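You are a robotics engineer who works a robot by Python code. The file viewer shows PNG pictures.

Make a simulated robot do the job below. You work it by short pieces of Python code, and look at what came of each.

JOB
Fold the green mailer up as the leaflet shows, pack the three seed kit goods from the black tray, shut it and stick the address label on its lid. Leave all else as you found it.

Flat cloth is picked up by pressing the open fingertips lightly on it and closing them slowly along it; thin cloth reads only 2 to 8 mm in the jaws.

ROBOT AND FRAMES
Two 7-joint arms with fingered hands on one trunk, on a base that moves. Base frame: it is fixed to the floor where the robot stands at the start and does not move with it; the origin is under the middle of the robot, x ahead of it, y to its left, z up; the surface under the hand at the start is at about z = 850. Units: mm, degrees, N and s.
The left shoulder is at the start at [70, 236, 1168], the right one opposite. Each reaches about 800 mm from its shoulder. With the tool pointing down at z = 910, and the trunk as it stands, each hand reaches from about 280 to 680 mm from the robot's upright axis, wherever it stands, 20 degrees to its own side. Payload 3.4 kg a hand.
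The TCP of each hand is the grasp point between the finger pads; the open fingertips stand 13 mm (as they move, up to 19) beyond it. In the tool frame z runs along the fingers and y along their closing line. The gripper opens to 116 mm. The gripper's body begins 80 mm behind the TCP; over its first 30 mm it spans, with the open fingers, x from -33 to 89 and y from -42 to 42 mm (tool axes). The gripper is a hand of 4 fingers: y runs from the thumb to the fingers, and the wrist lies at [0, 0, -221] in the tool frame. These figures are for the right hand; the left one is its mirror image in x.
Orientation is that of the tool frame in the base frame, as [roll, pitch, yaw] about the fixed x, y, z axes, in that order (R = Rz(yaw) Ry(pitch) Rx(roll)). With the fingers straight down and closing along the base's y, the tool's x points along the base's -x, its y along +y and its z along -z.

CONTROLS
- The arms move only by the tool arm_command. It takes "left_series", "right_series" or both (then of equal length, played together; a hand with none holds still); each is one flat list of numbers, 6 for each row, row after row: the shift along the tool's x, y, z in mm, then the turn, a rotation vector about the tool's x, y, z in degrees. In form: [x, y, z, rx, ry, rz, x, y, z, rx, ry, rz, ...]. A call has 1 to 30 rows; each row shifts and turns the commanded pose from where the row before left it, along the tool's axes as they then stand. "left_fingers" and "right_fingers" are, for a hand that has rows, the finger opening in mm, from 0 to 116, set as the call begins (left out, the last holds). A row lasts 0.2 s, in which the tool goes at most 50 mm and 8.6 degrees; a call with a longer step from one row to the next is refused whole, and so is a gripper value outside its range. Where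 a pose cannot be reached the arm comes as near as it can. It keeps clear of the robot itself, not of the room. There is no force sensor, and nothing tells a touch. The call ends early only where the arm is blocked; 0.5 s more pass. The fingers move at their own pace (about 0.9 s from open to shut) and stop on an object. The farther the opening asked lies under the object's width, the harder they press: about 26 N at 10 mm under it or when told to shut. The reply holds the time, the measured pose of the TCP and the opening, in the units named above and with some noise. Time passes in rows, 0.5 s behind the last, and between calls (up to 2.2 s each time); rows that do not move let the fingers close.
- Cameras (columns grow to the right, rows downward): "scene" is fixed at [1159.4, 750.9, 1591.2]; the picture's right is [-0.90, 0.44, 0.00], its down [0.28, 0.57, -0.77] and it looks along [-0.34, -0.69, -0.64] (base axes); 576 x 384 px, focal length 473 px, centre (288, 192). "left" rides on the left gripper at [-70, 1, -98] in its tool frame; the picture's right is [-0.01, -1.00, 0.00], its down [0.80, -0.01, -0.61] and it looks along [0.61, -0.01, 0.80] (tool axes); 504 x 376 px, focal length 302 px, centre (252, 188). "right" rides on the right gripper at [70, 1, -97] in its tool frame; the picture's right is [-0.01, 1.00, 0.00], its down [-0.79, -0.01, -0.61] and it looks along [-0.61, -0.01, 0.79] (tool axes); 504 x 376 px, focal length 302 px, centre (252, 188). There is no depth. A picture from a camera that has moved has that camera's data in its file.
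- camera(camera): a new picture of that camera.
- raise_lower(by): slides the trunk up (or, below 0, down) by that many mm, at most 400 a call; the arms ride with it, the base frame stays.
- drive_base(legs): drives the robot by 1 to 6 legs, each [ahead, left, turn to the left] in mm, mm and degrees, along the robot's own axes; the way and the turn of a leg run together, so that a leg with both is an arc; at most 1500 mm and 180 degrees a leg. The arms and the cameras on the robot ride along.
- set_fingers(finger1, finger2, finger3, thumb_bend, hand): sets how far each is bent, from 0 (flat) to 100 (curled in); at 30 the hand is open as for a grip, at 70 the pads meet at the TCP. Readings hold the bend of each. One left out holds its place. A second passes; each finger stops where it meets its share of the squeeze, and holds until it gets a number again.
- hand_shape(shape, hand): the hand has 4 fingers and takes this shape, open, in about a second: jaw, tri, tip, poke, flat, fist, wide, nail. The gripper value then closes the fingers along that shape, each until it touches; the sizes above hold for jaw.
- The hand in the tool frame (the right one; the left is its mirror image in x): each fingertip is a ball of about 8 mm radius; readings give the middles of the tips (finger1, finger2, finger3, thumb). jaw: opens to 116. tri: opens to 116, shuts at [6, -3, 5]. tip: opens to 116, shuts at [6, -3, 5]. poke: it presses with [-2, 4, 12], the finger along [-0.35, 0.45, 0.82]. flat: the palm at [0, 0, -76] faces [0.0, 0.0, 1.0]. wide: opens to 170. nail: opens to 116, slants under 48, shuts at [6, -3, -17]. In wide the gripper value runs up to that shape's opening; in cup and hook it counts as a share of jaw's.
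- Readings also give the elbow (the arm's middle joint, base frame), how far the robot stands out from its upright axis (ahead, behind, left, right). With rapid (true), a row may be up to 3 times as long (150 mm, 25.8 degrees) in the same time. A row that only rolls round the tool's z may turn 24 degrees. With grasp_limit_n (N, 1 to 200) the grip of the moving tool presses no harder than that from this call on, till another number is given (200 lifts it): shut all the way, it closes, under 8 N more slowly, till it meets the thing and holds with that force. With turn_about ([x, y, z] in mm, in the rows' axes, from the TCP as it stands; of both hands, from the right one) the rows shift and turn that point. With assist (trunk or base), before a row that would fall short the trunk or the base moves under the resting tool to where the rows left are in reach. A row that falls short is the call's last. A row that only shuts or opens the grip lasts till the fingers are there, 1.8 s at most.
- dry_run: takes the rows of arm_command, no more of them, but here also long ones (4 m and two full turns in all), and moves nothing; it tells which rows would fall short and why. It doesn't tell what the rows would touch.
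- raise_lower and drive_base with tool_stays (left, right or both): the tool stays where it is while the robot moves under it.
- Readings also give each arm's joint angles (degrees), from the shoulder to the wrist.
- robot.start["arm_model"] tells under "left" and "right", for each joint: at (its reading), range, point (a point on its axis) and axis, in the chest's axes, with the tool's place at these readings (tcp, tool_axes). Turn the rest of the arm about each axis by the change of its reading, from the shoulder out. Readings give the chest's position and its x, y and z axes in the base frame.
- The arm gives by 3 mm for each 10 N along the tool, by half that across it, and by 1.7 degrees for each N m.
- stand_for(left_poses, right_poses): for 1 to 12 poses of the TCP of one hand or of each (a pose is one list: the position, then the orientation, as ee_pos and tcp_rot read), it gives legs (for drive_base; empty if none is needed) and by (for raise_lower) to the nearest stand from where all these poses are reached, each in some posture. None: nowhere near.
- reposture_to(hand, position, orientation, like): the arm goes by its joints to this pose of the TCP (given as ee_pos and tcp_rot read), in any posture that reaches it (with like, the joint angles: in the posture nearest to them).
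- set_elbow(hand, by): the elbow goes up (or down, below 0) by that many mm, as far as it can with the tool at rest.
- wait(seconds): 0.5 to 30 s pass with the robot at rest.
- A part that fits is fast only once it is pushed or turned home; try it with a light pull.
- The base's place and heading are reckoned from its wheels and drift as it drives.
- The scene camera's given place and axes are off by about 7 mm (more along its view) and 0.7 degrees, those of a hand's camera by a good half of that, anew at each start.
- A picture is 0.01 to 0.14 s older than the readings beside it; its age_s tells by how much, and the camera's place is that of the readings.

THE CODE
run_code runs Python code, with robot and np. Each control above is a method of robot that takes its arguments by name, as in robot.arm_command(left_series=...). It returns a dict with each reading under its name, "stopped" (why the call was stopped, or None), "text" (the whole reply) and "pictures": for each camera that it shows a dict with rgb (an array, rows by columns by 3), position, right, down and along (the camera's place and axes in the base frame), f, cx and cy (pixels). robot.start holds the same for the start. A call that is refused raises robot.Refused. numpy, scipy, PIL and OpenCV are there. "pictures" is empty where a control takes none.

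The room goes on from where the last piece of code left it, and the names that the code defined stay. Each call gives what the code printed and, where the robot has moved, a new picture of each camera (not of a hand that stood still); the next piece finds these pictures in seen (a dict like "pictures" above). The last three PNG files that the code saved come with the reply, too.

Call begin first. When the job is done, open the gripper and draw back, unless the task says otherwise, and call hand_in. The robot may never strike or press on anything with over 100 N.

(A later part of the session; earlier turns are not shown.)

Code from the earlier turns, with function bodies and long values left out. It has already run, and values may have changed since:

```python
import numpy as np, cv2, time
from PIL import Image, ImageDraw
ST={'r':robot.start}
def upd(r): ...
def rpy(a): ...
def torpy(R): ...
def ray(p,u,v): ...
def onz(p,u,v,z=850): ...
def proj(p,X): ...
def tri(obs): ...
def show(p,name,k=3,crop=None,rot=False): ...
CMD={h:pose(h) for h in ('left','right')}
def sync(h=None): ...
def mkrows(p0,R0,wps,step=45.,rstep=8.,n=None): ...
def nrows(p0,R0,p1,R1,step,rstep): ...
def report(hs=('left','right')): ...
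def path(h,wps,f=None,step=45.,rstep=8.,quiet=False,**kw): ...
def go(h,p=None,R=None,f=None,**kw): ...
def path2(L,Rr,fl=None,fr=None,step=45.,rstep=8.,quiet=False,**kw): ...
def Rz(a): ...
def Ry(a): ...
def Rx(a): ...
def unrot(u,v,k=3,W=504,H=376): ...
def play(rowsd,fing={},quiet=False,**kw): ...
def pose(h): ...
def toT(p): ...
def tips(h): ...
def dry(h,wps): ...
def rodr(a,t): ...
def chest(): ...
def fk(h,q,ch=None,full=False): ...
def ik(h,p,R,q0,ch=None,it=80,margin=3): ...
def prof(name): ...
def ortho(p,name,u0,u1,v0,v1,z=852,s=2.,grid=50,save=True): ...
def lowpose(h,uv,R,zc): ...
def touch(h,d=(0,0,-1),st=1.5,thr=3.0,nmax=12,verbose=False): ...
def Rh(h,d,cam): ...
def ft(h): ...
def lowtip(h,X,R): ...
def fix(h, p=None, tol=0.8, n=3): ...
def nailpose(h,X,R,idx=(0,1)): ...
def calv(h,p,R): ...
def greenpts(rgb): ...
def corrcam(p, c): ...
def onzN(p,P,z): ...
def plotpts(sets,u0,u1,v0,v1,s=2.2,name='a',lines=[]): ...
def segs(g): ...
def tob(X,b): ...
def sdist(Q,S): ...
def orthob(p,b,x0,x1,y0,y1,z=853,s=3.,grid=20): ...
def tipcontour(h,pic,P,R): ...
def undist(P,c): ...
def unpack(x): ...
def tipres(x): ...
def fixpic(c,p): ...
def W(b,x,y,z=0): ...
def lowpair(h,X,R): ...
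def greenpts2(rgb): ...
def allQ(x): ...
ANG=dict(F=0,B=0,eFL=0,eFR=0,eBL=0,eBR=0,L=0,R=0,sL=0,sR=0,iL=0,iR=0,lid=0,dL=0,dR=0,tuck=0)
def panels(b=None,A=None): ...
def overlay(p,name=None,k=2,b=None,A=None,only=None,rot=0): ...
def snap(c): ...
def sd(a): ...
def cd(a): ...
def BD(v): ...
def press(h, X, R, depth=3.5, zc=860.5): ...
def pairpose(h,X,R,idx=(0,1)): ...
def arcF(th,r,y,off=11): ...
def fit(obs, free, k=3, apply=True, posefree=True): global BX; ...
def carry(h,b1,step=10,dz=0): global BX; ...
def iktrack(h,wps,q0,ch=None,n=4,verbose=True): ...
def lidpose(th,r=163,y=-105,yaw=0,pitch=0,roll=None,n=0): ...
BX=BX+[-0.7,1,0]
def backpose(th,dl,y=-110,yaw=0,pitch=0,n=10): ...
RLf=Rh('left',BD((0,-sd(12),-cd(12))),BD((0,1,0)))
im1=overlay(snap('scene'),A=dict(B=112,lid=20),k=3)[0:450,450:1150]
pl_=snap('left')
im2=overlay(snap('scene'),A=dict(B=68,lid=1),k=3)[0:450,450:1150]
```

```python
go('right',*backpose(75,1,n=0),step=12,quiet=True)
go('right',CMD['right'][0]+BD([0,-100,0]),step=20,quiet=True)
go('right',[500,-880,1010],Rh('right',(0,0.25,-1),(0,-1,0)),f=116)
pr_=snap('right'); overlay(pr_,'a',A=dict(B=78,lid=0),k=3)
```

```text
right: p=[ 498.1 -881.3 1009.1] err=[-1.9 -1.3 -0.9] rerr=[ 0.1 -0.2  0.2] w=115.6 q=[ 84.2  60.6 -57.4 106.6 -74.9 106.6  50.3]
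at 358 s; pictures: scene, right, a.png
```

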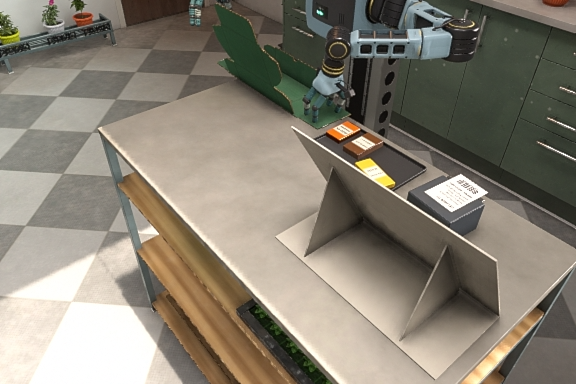

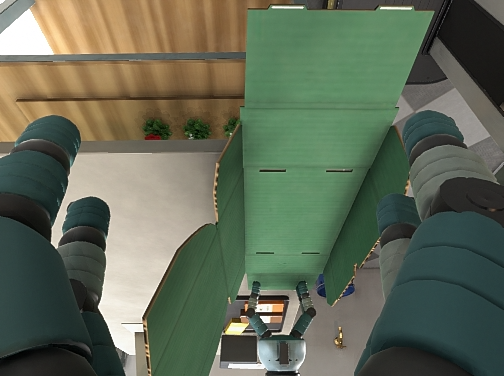

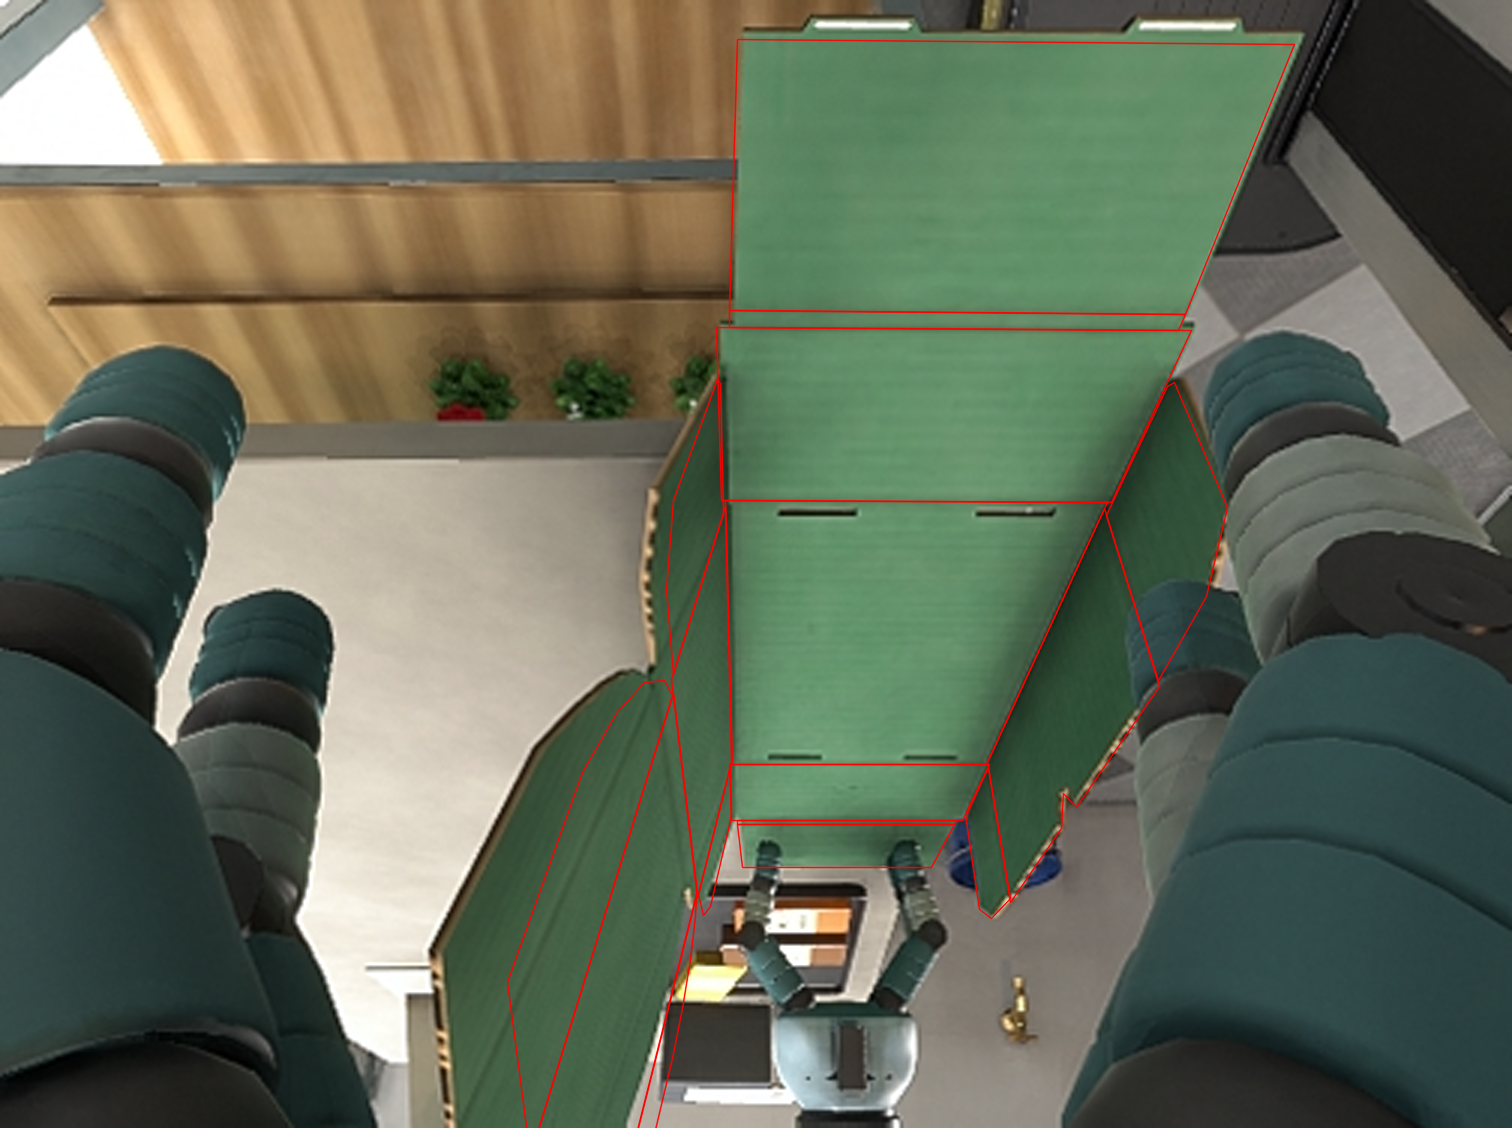

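```python
p=pr_
fit([(p,'eBR',131,-172,657,488),(p,'B',149,-105.5,655,665),(p,'dR',212,-166,441,955),(p,'base',38,-101.5,817,513),(p,'base',-38,-101.5,1015,513),(p,'base',38,101.5,794,757),(p,'F',-149,-11,1072,803),(p,'eFL',-131,172,988,914)],['B','lid','F'],k=3,posefree=False) if ANG.update(B=73) is None else 0
def tipat(h,X,R,side):
    # closed jaw: pair of balls at tool x = side*19
    return np.array(X,float)-R@np.array([side*19.,0,4.5])
def backpush(th,dl,gap=0,y=-70,r=70,tilt=20):
    ph=th+dl; no=BD((sd(ph),0,-cd(ph)))
    X=W(BX,71.5+77.5*cd(th)+r*cd(ph),y,2+77.5*sd(th)+r*sd(ph))+no*(10+gap)
    R=Rh('right',-(sd(tilt)*no+cd(tilt)*BD((0,-1,0))),no)
    return tipat('right',X,R,-1),R
wps=[backpush(73,0,20,y=-200),backpush(73,0,15)]+[backpush(t,d) for t,d in [(73,0),(85,5),(100,10),(115,13),(130,13)]]
iktrack('right',wps,ST['r']['right_joint angles']); dry('right',wps)
```

```text
pose [ 436.2 -612.8   -0.6] {'B': 71.7, 'lid': -1.7, 'F': 90.5} res [ 3.3  4.1 71.2  1.1  0.9  0.7  2.1  3.3]
[ 596.1 -812.1  978.6] [ 62.  28. -44.  36. -34. 109. -74.] 0.0 elbow [ 364.2 -995.4  987.2]
[ 592.6 -682.1  980.1] [ 58.  21. -47.  51. -36.  91. -71.] 0.0 elbow [ 366.7 -962.5  964.2]
[ 578.2 -681.9  984.5] [ 56.  24. -46.  59. -35.  88. -69.] 0.0 elbow [ 356.6 -977.6  955.7]
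[ 543.2 -681.6  999.2] [ 52.  31. -44.  75. -39.  82. -78.] 0.001 elbow [  339.4 -1007.3   951.6]
[ 497.2 -681.1 1004.2] [ 47.  38. -40.  93. -45.  76. -88.] 0.002 elbow [  314.  -1039.1   947.3]
[ 454.3 -680.7  995.5] [ 41.  45. -37. 109. -51.  70. -98.] 0.0 elbow [  284.  -1066.4   944.1]
[ 419.  -680.4  977. ] [  33.   51.  -33.  121.  -56.   64. -108.] 0.0 elbow [  252.2 -1088.4   943.2]
every row is in reach
at 358 s; pictures: scene
```

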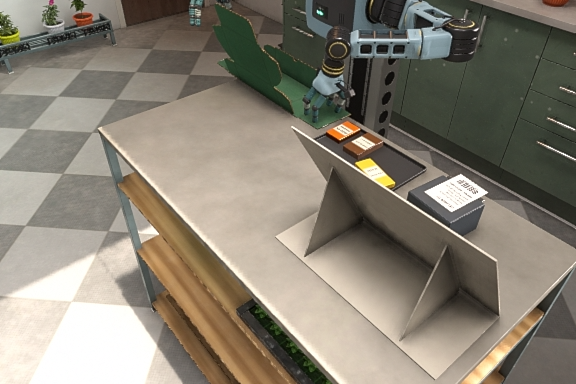

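```python
ANG['lid']=0
path('right',[(wps[0][0]+[-20,-40,20],wps[0][1]),wps[0]],f=0,quiet=True)
path('right',wps[1:],step=15,rstep=6)
im1=overlay(snap('scene'),A=dict(B=130,lid=13),k=3)[0:450,450:1150]
path('right',[backpush(115,10),backpush(100,5),backpush(85,0),backpush(75,0,10),backpush(75,0,10,y=-210)],step=20,rstep=8,quiet=True)
go('right',[480,-890,1010],Rh('right',(0,0.25,-1),(0,-1,0)),f=116,quiet=True)
im2=overlay(snap('scene'),A=dict(B=87,lid=0),k=3)[0:450,450:1150]
Image.fromarray(np.hstack([im1,im2])).save('b.png')
pr_=snap('right'); overlay(pr_,'a',A=dict(B=87,lid=0),k=3)
```

```text
right: p=[ 419.3 -680.8  978.1] err=[ 0.3 -0.4  1.1] rerr=[-0.1 -0.  -0.1] w=0.0 q=[  35.2   54.3  -36.4  122.6  -53.8   61.  -108.9]
at 376 s; pictures: scene, right, b.png, a.png
```

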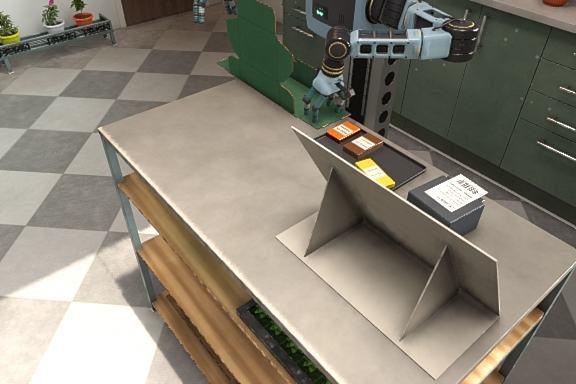

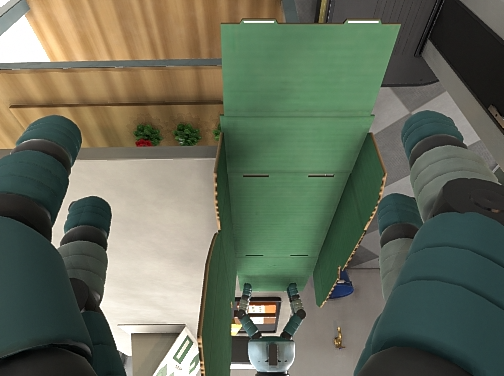

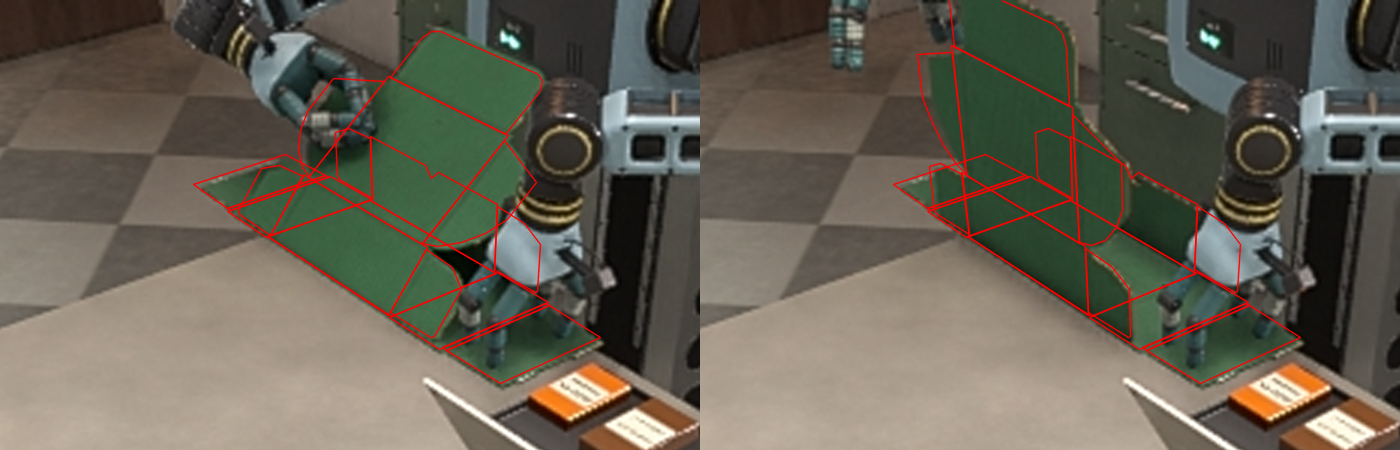

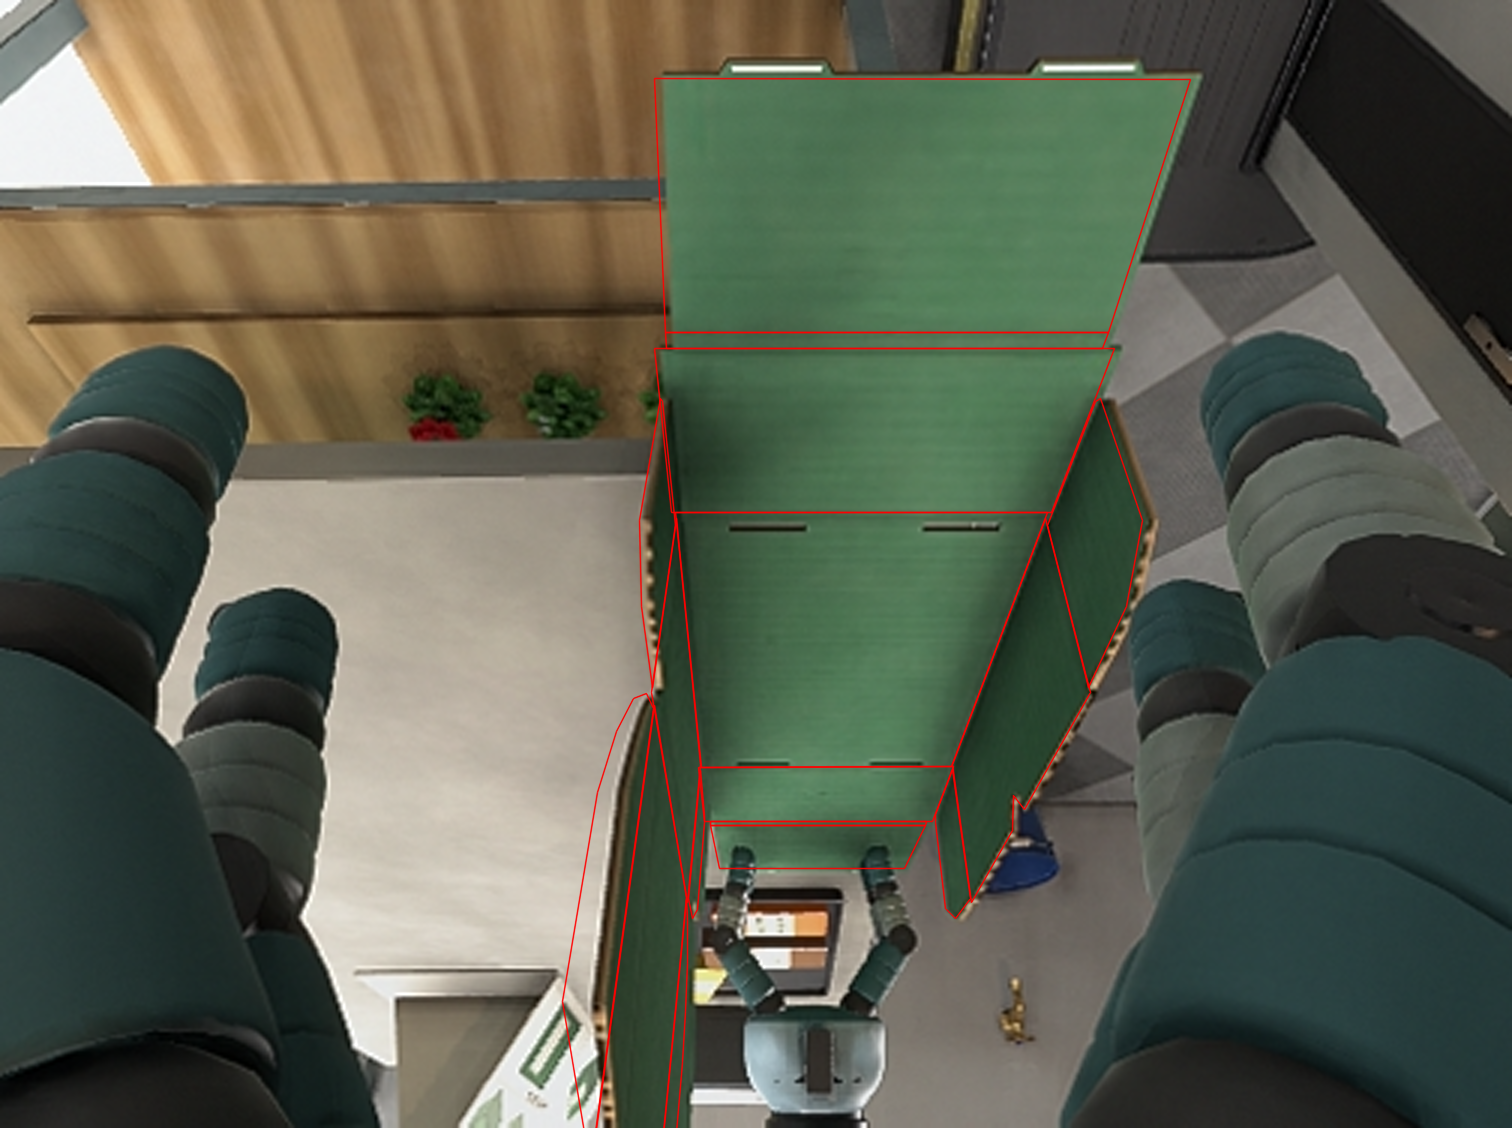

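```python
ANG.update(B=89.5,lid=2,F=90)
go('left',CMD['left'][0]+[0,0,20],step=10,quiet=True); go('left',CMD['left'][0]+[-10,0,60],quiet=True)
r=upd(robot.raise_lower(by=85)); print(r['stopped'])
r=upd(robot.drive_base(legs=[[-65,36,0]])); print(r['stopped']); sync(); print(chest()[0])
def earpush(s,sx,al,r=50,gap=0,z=47,pitch=45,yaw=None):
    # s: +1 left, -1 right; sx: -1 front, +1 back
    h='left' if s>0 else 'right'
    e=np.array([-sx*sd(al),s*cd(al),0]); n=np.array([sx*cd(al),s*sd(al),0])
    X=W(BX,*(np.array([sx*71.5,s*105.5,z])+r*e+(10.5+gap)*n))
    yaw=np.interp(al,[0,60,130],[40,8,-22]) if yaw is None else yaw
    w=BD((sx*sd(yaw),s*cd(yaw),0)); R=Rh(h,-w*cd(pitch)+np.array([0,0,-sd(pitch)]),w)
    return tipat(h,X,R,1 if h=='left' else -1),R
go('left',[440,-400,1010],Rh('left',(0,-0.1,-1),(0,1,0)),f=116,quiet=True)
go('right',[440,-850,1010],Rh('right',(0,0.15,-1),(0,-1,0)),f=116,quiet=True)
for s,h in ((-1,'right'),(1,'left')):
    for sx in (-1,1):
        dry(h,[earpush(s,sx,a) for a in (0,30,60,90,130)])
pl_=snap('left');pr_=snap('right'); overlay(pl_,'a'); overlay(pr_,'b')
```

```text
None
None
[   1.2 -611.  1165.4]
right hand would fall short: row 1 (row 1: joint 4 at its end (1 is at the shoulder); short by 38.0 mm and 12.0 degrees; another posture of the arm reaches the last pose; with assist the robot looks for a place from which the rows are in reach)
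every row is in reach
left hand would fall short: row 1 (row 1: joint 4 at its end (1 is at the shoulder); short by 23.0 mm and 8.0 degrees; another posture of the arm reaches the last pose; with assist the robot looks for a place from which the rows are in reach)
every row is in reach
at 383 s; pictures: scene, right, left, a.png, b.png
```

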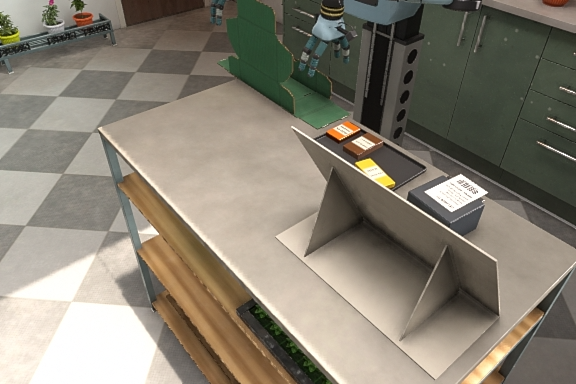

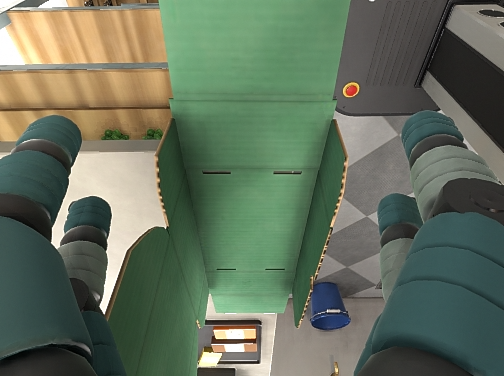

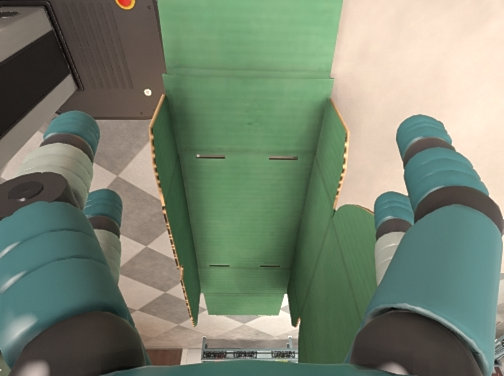

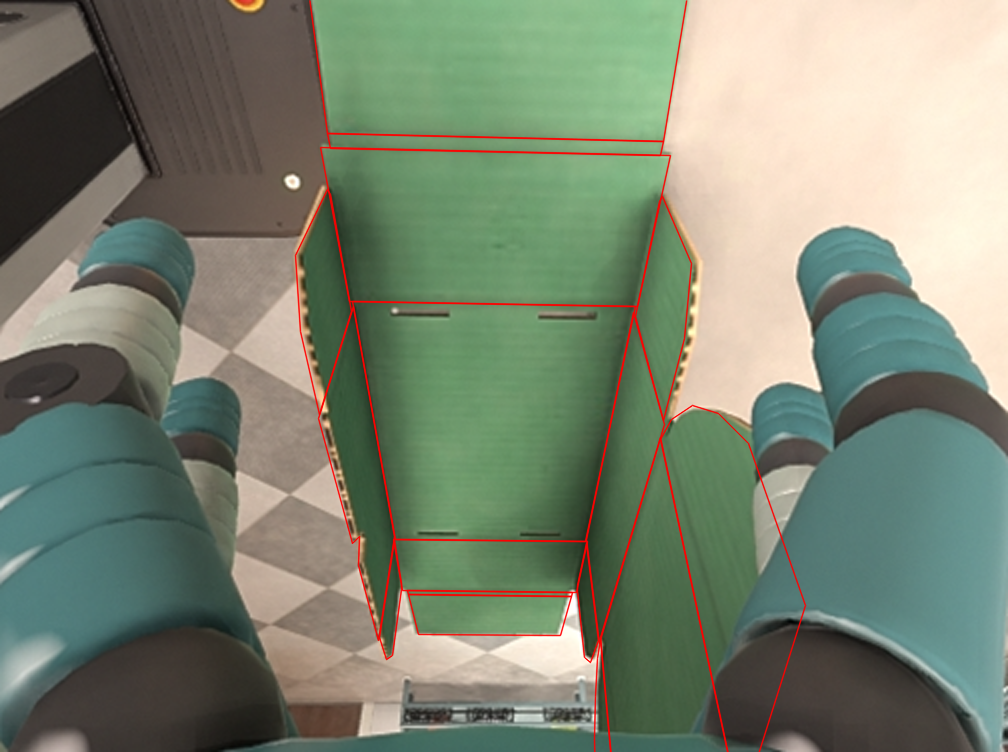

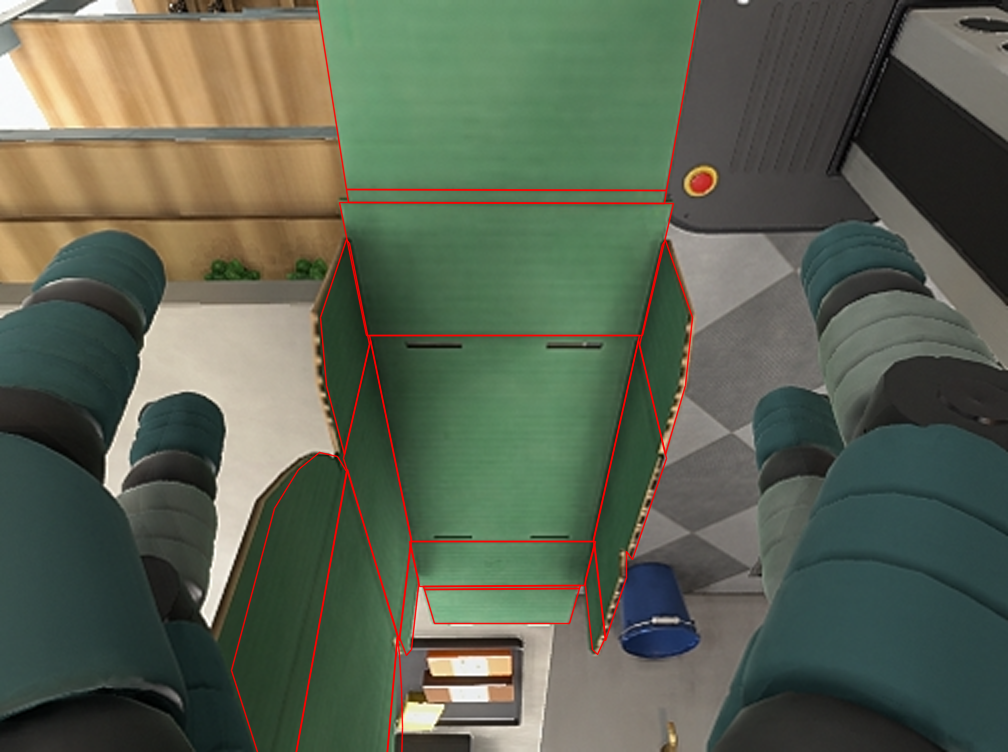

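```python
ANG.update(B=88.5,lid=0,F=90.5)
def earpath(s,sx,amax=131):
    Y=lambda a: np.interp(a,[0,60,130],[22 if sx<0 else 35,5,-22])
    return [earpush(s,sx,0,gap=22,yaw=Y(0))]+[earpush(s,sx,a,yaw=Y(a)) for a in (0,15,30,45,60,75,90,105,118,amax)], [earpush(s,sx,a,yaw=Y(a)) for a in (110,90,70)]
def holdbase(h,x=0,y=0,tilt=20,depth=6):
    s=1 if h=='left' else -1
    R=Rh(h,BD((0,-s*sd(tilt),-cd(tilt))),BD((0,s,0)))
    go(h,f=0,quiet=True); upd(robot.wait(seconds=0.5))
    path(h,[(W(BX,x,y+s*10,150),R),(W(BX,x,y,60),R)],quiet=True)
    press(h,W(BX,x,y),R,depth=depth,zc=862.5)
holdbase('left',0,30)
go('right',f=0,quiet=True)
fw,bk=earpath(-1,-1)
dry('right',[(fw[0][0]+[0,-20,70],fw[0][1])]+fw)
path('right',[(fw[0][0]+[0,-20,70],fw[0][1]),fw[0]],step=30,quiet=True)
path('right',fw[1:],step=12,rstep=6)
im1=overlay(snap('right'),A=dict(eFR=131),k=1.5); im3=overlay(snap('left'),A=dict(eFR=131),k=1.5)
path('right',bk,step=15,quiet=True)
go('right',W(BX,0,-215,130),Rh('right',BD((0,0.15,-1)),BD((0,-1,0))),f=116,quiet=True); upd(robot.wait(seconds=0.6))
pr_=snap('right'); overlay(pr_,'a',A=dict(eFR=87),k=2); Image.fromarray(np.hstack([im1,im3])).save('b.png')
```

```text
press left err [ 0.5 -0.6  6.2] tips z [862.6 875.6 876.2 863.4]
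right hand would fall short: row 1, 2 (row 1: joint 4 at its end (1 is at the shoulder); short by 14.0 mm and 4.0 degrees; another posture of the arm reaches the last pose; with assist the robot looks for a place from which the rows are in reach)
EXTRA ['right hand out of reach, approached as far as the arm can: row 6 (row 6: joint 4 at its end (1 is at the shoulder); short by 11.0 mm and 3.0 degrees)']
STOPPED None
 right: p=[ 334.  -809.6  961. ] err=[  9.7 -26.9  74.3] rerr=[-2.8  0.5  1.8] w=0.0 q=[ 58.3 105.4 -71.1 144.1 -66.9  41.2  46.1]
Traceback (most recent call last):
  File "code67", line 16, in <module>
    path('right',[(fw[0][0]+[0,-20,70],fw[0][1]),fw[0]],step=30,quiet=True)
    ~~~~^^^^^^^^^^^^^^^^^^^^^^^^^^^^^^^^^^^^^^^^^^^^^^^^^^^^^^^^^^^^^^^^^^^
  File "code3", line 46, in path
    return play({h:rows},{h:f},quiet,**kw)
  File "code8", line 24, in play
    raise RuntimeError('move did not finish')
RuntimeError: move did not finish
at 399 s; pictures: scene, right, left
```

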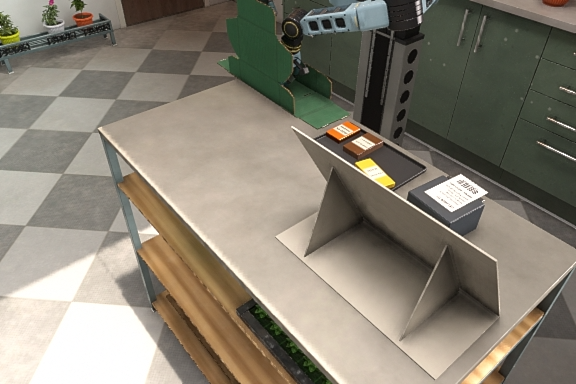

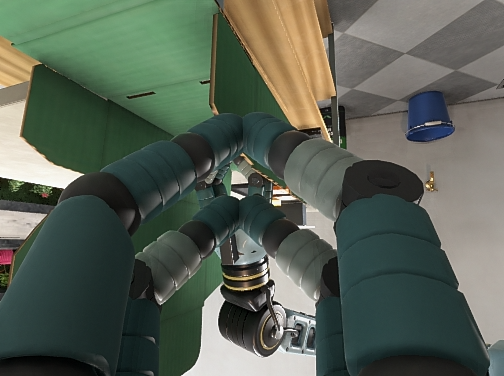

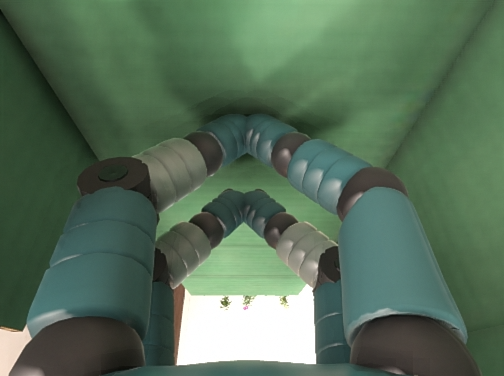

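```python
def dry(h,wps,must=True):
    rows,_,_=mkrows(*CMD[h],wps,n=[1]*len(wps))
    r=robot.dry_run(**{h+'_series':[float(x) for x in np.concatenate(rows)]})
    t=r['text'].split('\n')[0]; ok='every row is in reach' in t
    if not ok:
        print(t)
        if must: raise RuntimeError('dry run failed')
    return ok
go('left',CMD['left'][0]+[0,0,18],quiet=True)
r=upd(robot.raise_lower(by=55,tool_stays='both')); print(r['stopped'],chest()[0]); sync()
press('left',W(BX,0,30),Rh('left',BD((0,-sd(20),-cd(20))),BD((0,1,0))),depth=6,zc=862.5)
def doear(s,sx,amax=131):
    h='left' if s>0 else 'right'; o='right' if s>0 else 'left'; key='e'+('F' if sx<0 else 'B')+('L' if s>0 else 'R')
    Y=lambda a: np.interp(a,[0,60,130],[22 if sx<0 else 28,5,-22])
    fw=[earpush(s,sx,0,gap=22,yaw=Y(0))]+[earpush(s,sx,a,yaw=Y(a)) for a in (0,15,30,45,60,75,90,105,118,amax)]
    bk=[earpush(s,sx,a,yaw=Y(a)) for a in (110,90,70)]
    pre=[(fw[0][0]+BD([0,s*60,25]),fw[0][1])]
    dry(h,pre+fw)
    path(h,pre+fw[:1],f=0,step=30,quiet=True)
    path(h,fw[1:],step=12,rstep=6)
    im1=overlay(snap(h),A={key:amax},k=1.5); im3=overlay(snap(o),A={key:amax},k=1.5)
    path(h,bk,step=15,quiet=True)
    go(h,W(BX,0,s*225,135),Rh(h,BD((0,-s*0.15,-1)),BD((0,s,0))),f=116,quiet=True); upd(robot.wait(seconds=0.6))
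    ANG[key]=87; p=snap(h); overlay(p,'a',k=2); Image.fromarray(np.hstack([im1,im3])).save('b.png'); return p
pr_=doear(-1,-1)
```

```text
None [   1.4 -614.4 1217.6]
press left err [-0.3  1.4  9.2] tips z [863.8 876.1 876.6 863.8]
 right: p=[ 412.6 -707.4  889.2] err=[-2.   1.3  2.5] rerr=[ 0.2  0.  -0. ] w=0.0 q=[ 59.8  51.  -81.3  94.4 -63.8  64.1   6.7]
at 413 s; pictures: scene, right, left, a.png, b.png
```

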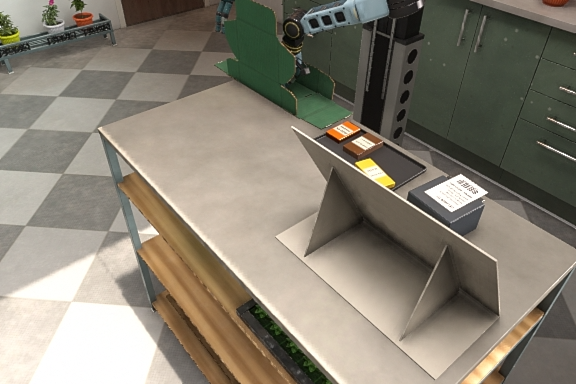

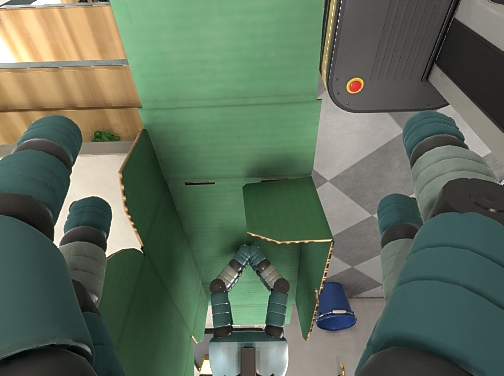

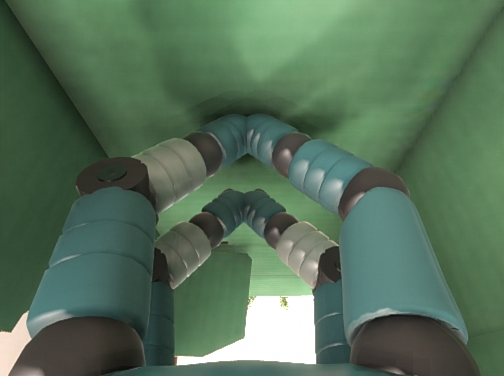

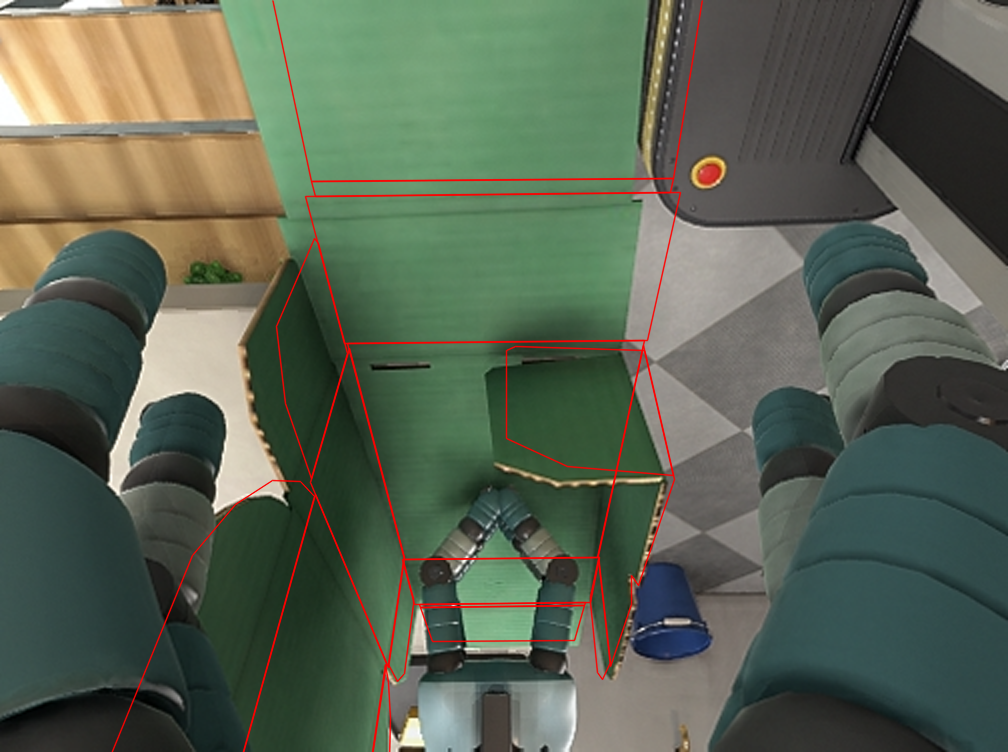

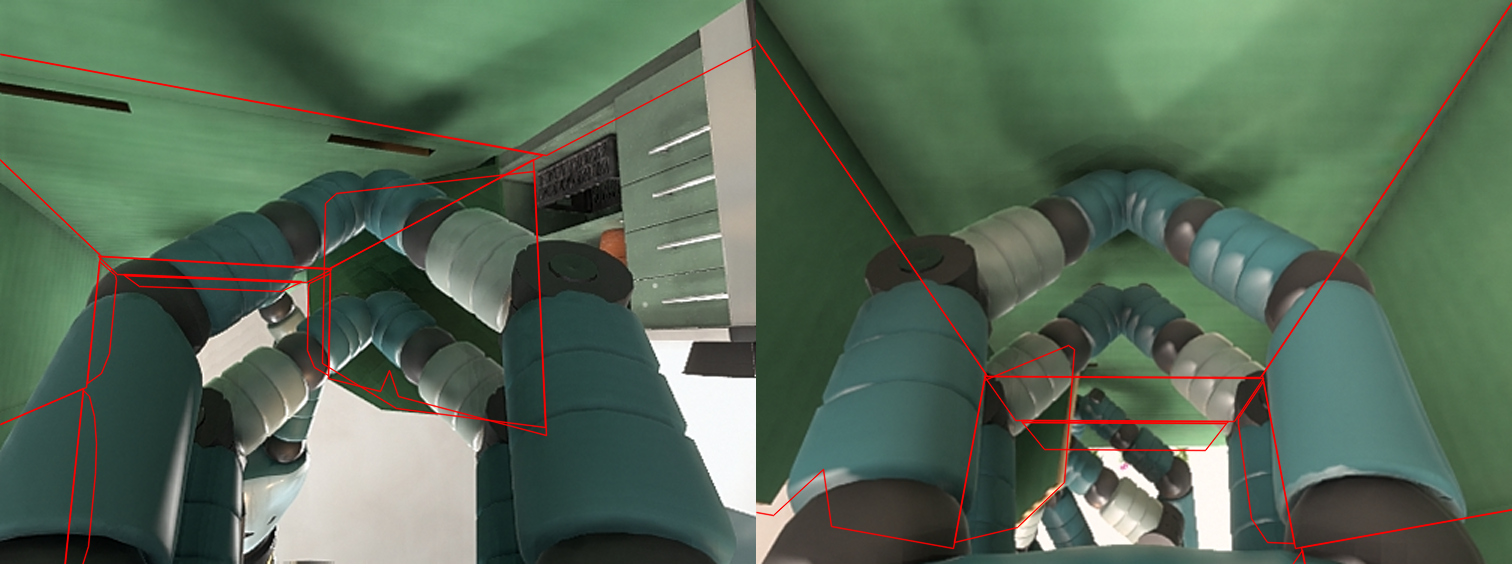

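```python
p=pr_
fit([(p,'R',-73,-187,642,201),(p,'R',73,-187,278,216),(p,'base',38,-101.5,401,367),(p,'eBR',131,-172,246,347),(p,'B',149,-105.5,290,490),(p,'F',-149,-105.5,661,483),(p,'eFR',-131,-172,495,467),(p,'eFR',-144,-147.5,557,484),(p,'eFL',-131,172,610,676)],['F','B','eFR'],k=2)
def hold4(h,x=0,y=30,w=70,depth=7,tilt=0):
    s=1 if h=='left' else -1
    R=Rh(h,BD((sd(tilt),0,-cd(tilt))),BD((-1,0,0)))
    go(h,W(BX,x,y,125),R,quiet=True)
    go(h,f=w,quiet=True); upd(robot.wait(seconds=0.6))
    go(h,W(BX,x,y,28),R,step=20,quiet=True)
    t=np.sort(tips(h)[:,2])[:2].mean()
    go(h,CMD[h][0]+[0,0,862.3-depth-t],step=4,quiet=True)
    print('hold',h,'err',pose(h)[0]-CMD[h][0],'tips z',tips(h)[:,2])
go('left',CMD['left'][0]+[0,0,20],step=10,quiet=True); sync('left')
go('left',W(BX,-15,40,130),Rh('left',BD((0,0,-1)),BD((0,1,0))),quiet=True)
hold4('left',-5,30)
overlay(snap('right'),'a')
```

```text
pose [ 441.4 -607.2    2.1] {'F': 86.1, 'B': 88.1, 'eFR': 93.2} res [1.3 1.1 1.  0.2 2.8 0.8 0.3 0.6 2.2]
hold left err [-1.7  1.7  4.4] tips z [860.3 860.2 860.2 861.5]
at 422 s; pictures: scene, left, a.png
```

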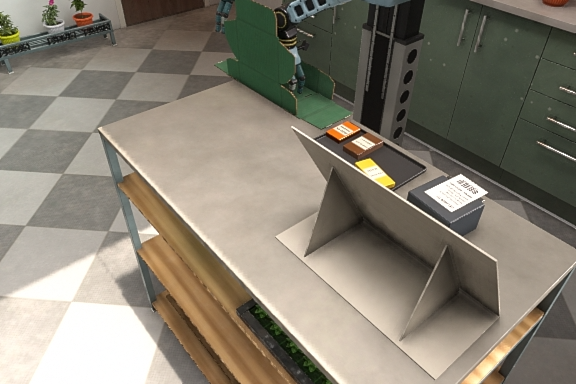

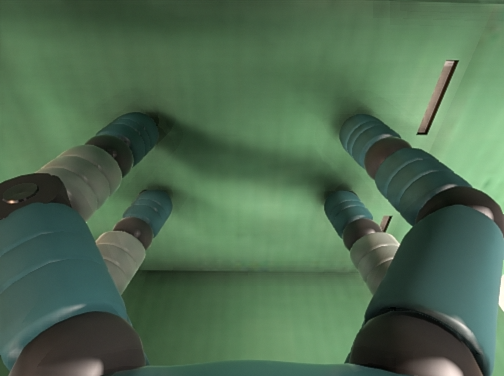

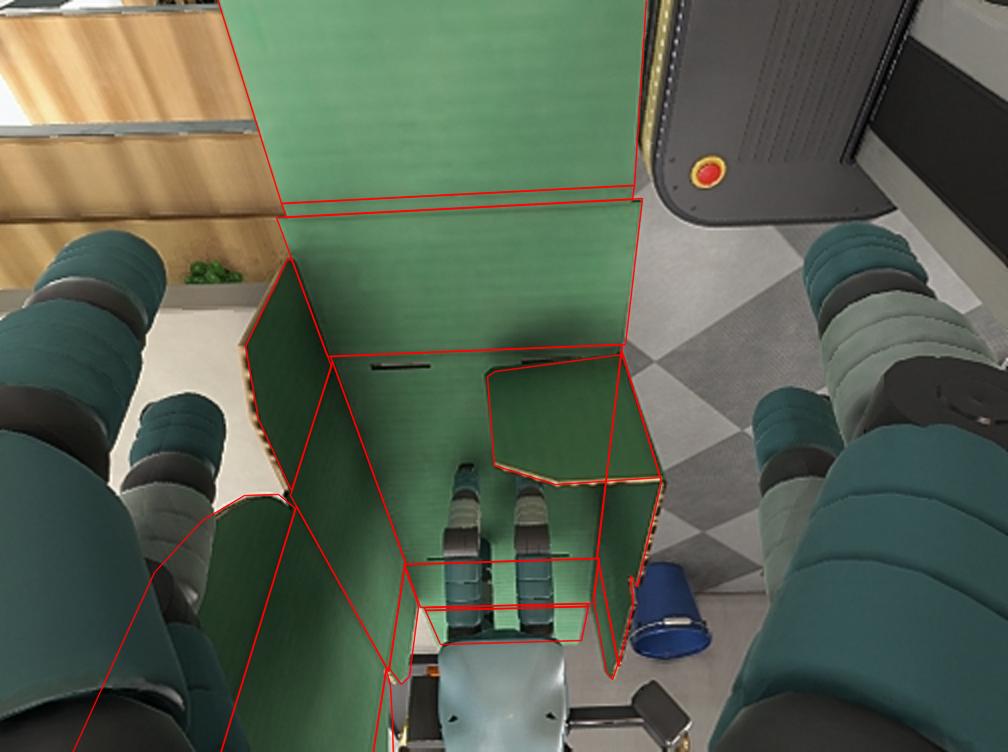

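```python
pr_=doear(-1,1,125)
```

```text
right hand would fall short: row 1, 2 (row 1: the arm is stretched; short by 11.0 mm and 3.0 degrees; another posture of the arm reaches the last pose; with assist the robot looks for a place from which the rows are in reach)
Traceback (most recent call last):
  File "code70", line 2, in <module>
    pr_=doear(-1,1,125)
  File "code68", line 19, in doear
    dry(h,pre+fw)
    ~~~^^^^^^^^^^
  File "code68", line 8, in dry
    if must: raise RuntimeError('dry run failed')
             ^^^^^^^^^^^^^^^^^^^^^^^^^^^^^^^^^^^^
RuntimeError: dry run failed
at 422 s; pictures: scene
```

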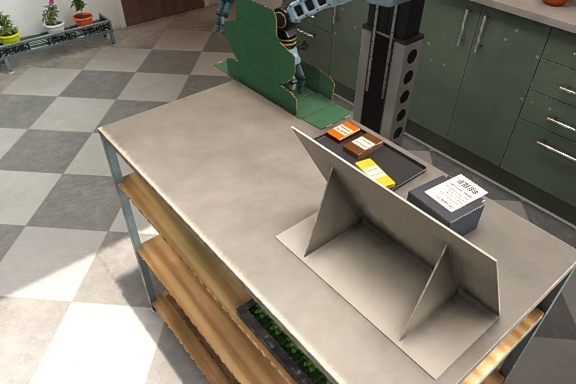

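```python
def doear(s,sx,amax=125):
    h='left' if s>0 else 'right'; o='right' if s>0 else 'left'; key='e'+('F' if sx<0 else 'B')+('L' if s>0 else 'R')
    Y=lambda a: np.interp(a,[0,60,130],[22 if sx<0 else 12,3,-22])
    fw=[earpush(s,sx,0,gap=22,yaw=Y(0))]+[earpush(s,sx,a,yaw=Y(a)) for a in (0,15,30,45,60,75,90,105,116,amax)]
    bk=[earpush(s,sx,a,yaw=Y(a)) for a in (110,90,70)]
    pre=[(fw[0][0]+BD([0,s*50,25]),fw[0][1])]
    dry(h,pre+fw)
    path(h,pre+fw[:1],f=0,step=30,quiet=True)
    path(h,fw[1:],step=12,rstep=6)
    im1=overlay(snap(h),A={key:amax},k=1.5); im3=overlay(snap(o),A={key:amax},k=1.5)
    path(h,bk,step=15,quiet=True)
    go(h,W(BX,0,s*225,135),Rh(h,BD((0,-s*0.15,-1)),BD((0,s,0))),f=116,quiet=True); upd(robot.wait(seconds=0.6))
    ANG[key]=87; p=snap(h); overlay(p,'a',k=2); Image.fromarray(np.hstack([im1,im3])).save('b.png'); return p
pr_=doear(-1,1,125)
```

```text
right: p=[ 461.2 -712.   889.4] err=[-2.7 -4.6  2.7] rerr=[-0.3  0.  -0.7] w=1.6 q=[ 55.7  59.8 -81.8 109.2 -89.4  35.   55.4]
at 433 s; pictures: scene, right, a.png, b.png
```

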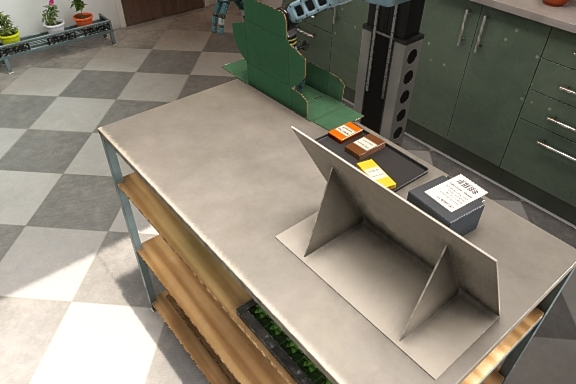

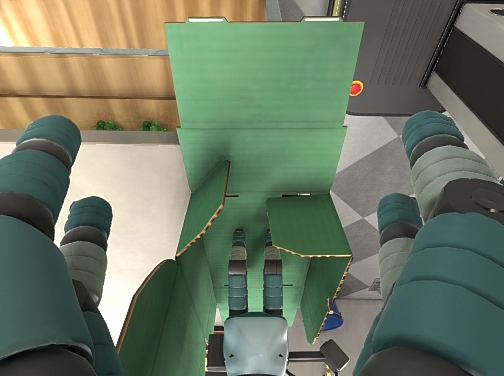

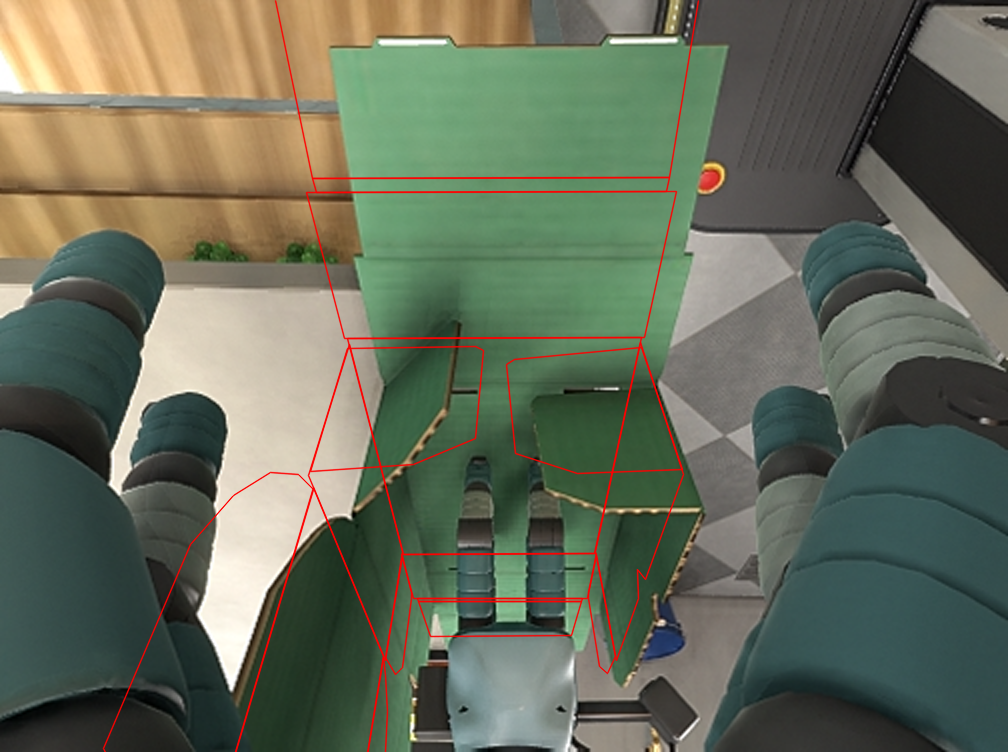

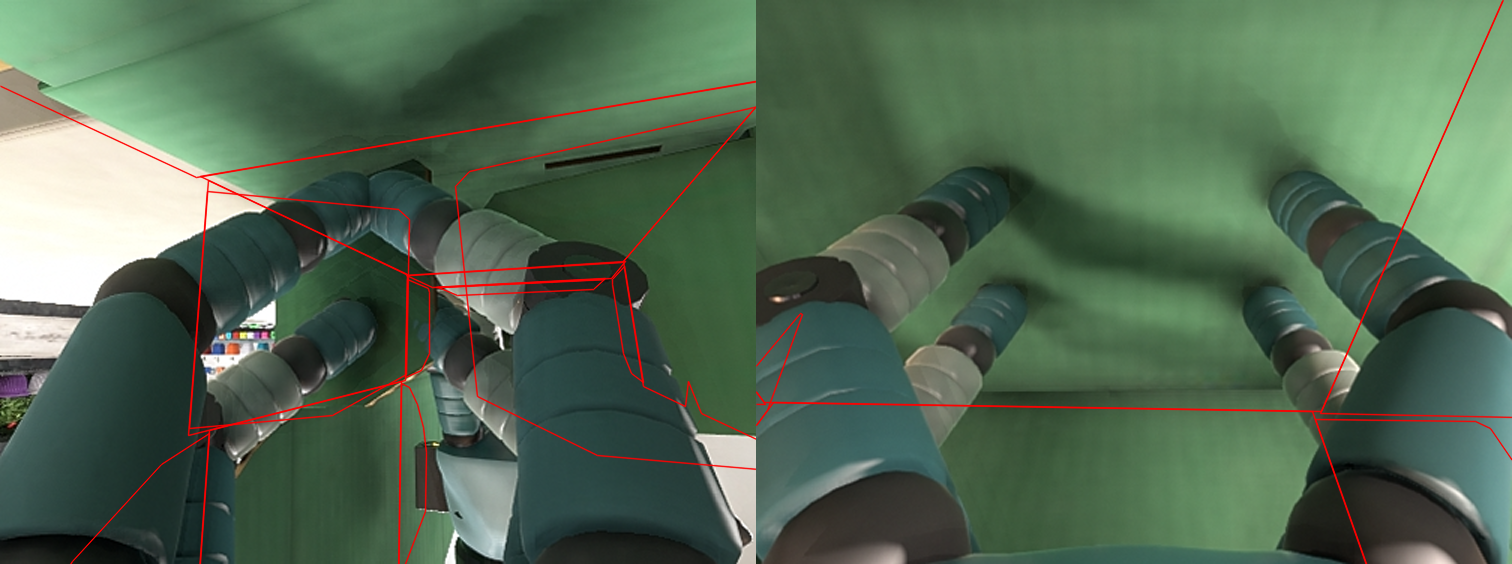

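```python
p=pr_; ANG['eBR']=40
fit([(p,'R',-73,-187,692,254),(p,'R',73,-187,353,255),(p,'base',-38,-101.5,592,390),(p,'eBR',131,-172,446,408),(p,'eBR',78,-172,458,322),(p,'B',149,-105.5,355,512),(p,'F',-149,-105.5,700,512),(p,'eFR',-131,-172,543,490),(p,'eFR',-144,-147.5,602,510),(p,'eFL',-131,172,621,682)],['F','B','eFR','eBR'],k=2)
go('left',CMD['left'][0]+[0,0,15],step=8,quiet=True); sync('left')
go('left',CMD['left'][0]+[-10,0,130],quiet=True)
go('left',[430,-330,1040],Rh('left',(0,0.2,-1),(0,1,0)),f=116,quiet=True)
pl_=snap('left'); ortho(pl_,'a',330,640,-520,0,z=862,s=2.4)
s0=robot.start['pictures']['scene']['rgb']; s1=snap('scene')['rgb']
Image.fromarray(cv2.resize(np.hstack([s0[100:200,300:440],s1[100:200,300:440]]),None,fx=5,fy=5,interpolation=cv2.INTER_CUBIC)).save('b.png')
```

```text
pose [ 425.4 -578.4    2.8] {'F': 86.3, 'B': 87.9, 'eFR': 92.4, 'eBR': 39.7} res [1.2 1.1 0.9 0.7 0.4 1.6 0.3 0.4 0.2 2.3]
at 438 s; pictures: scene, left, a.png, b.png
```

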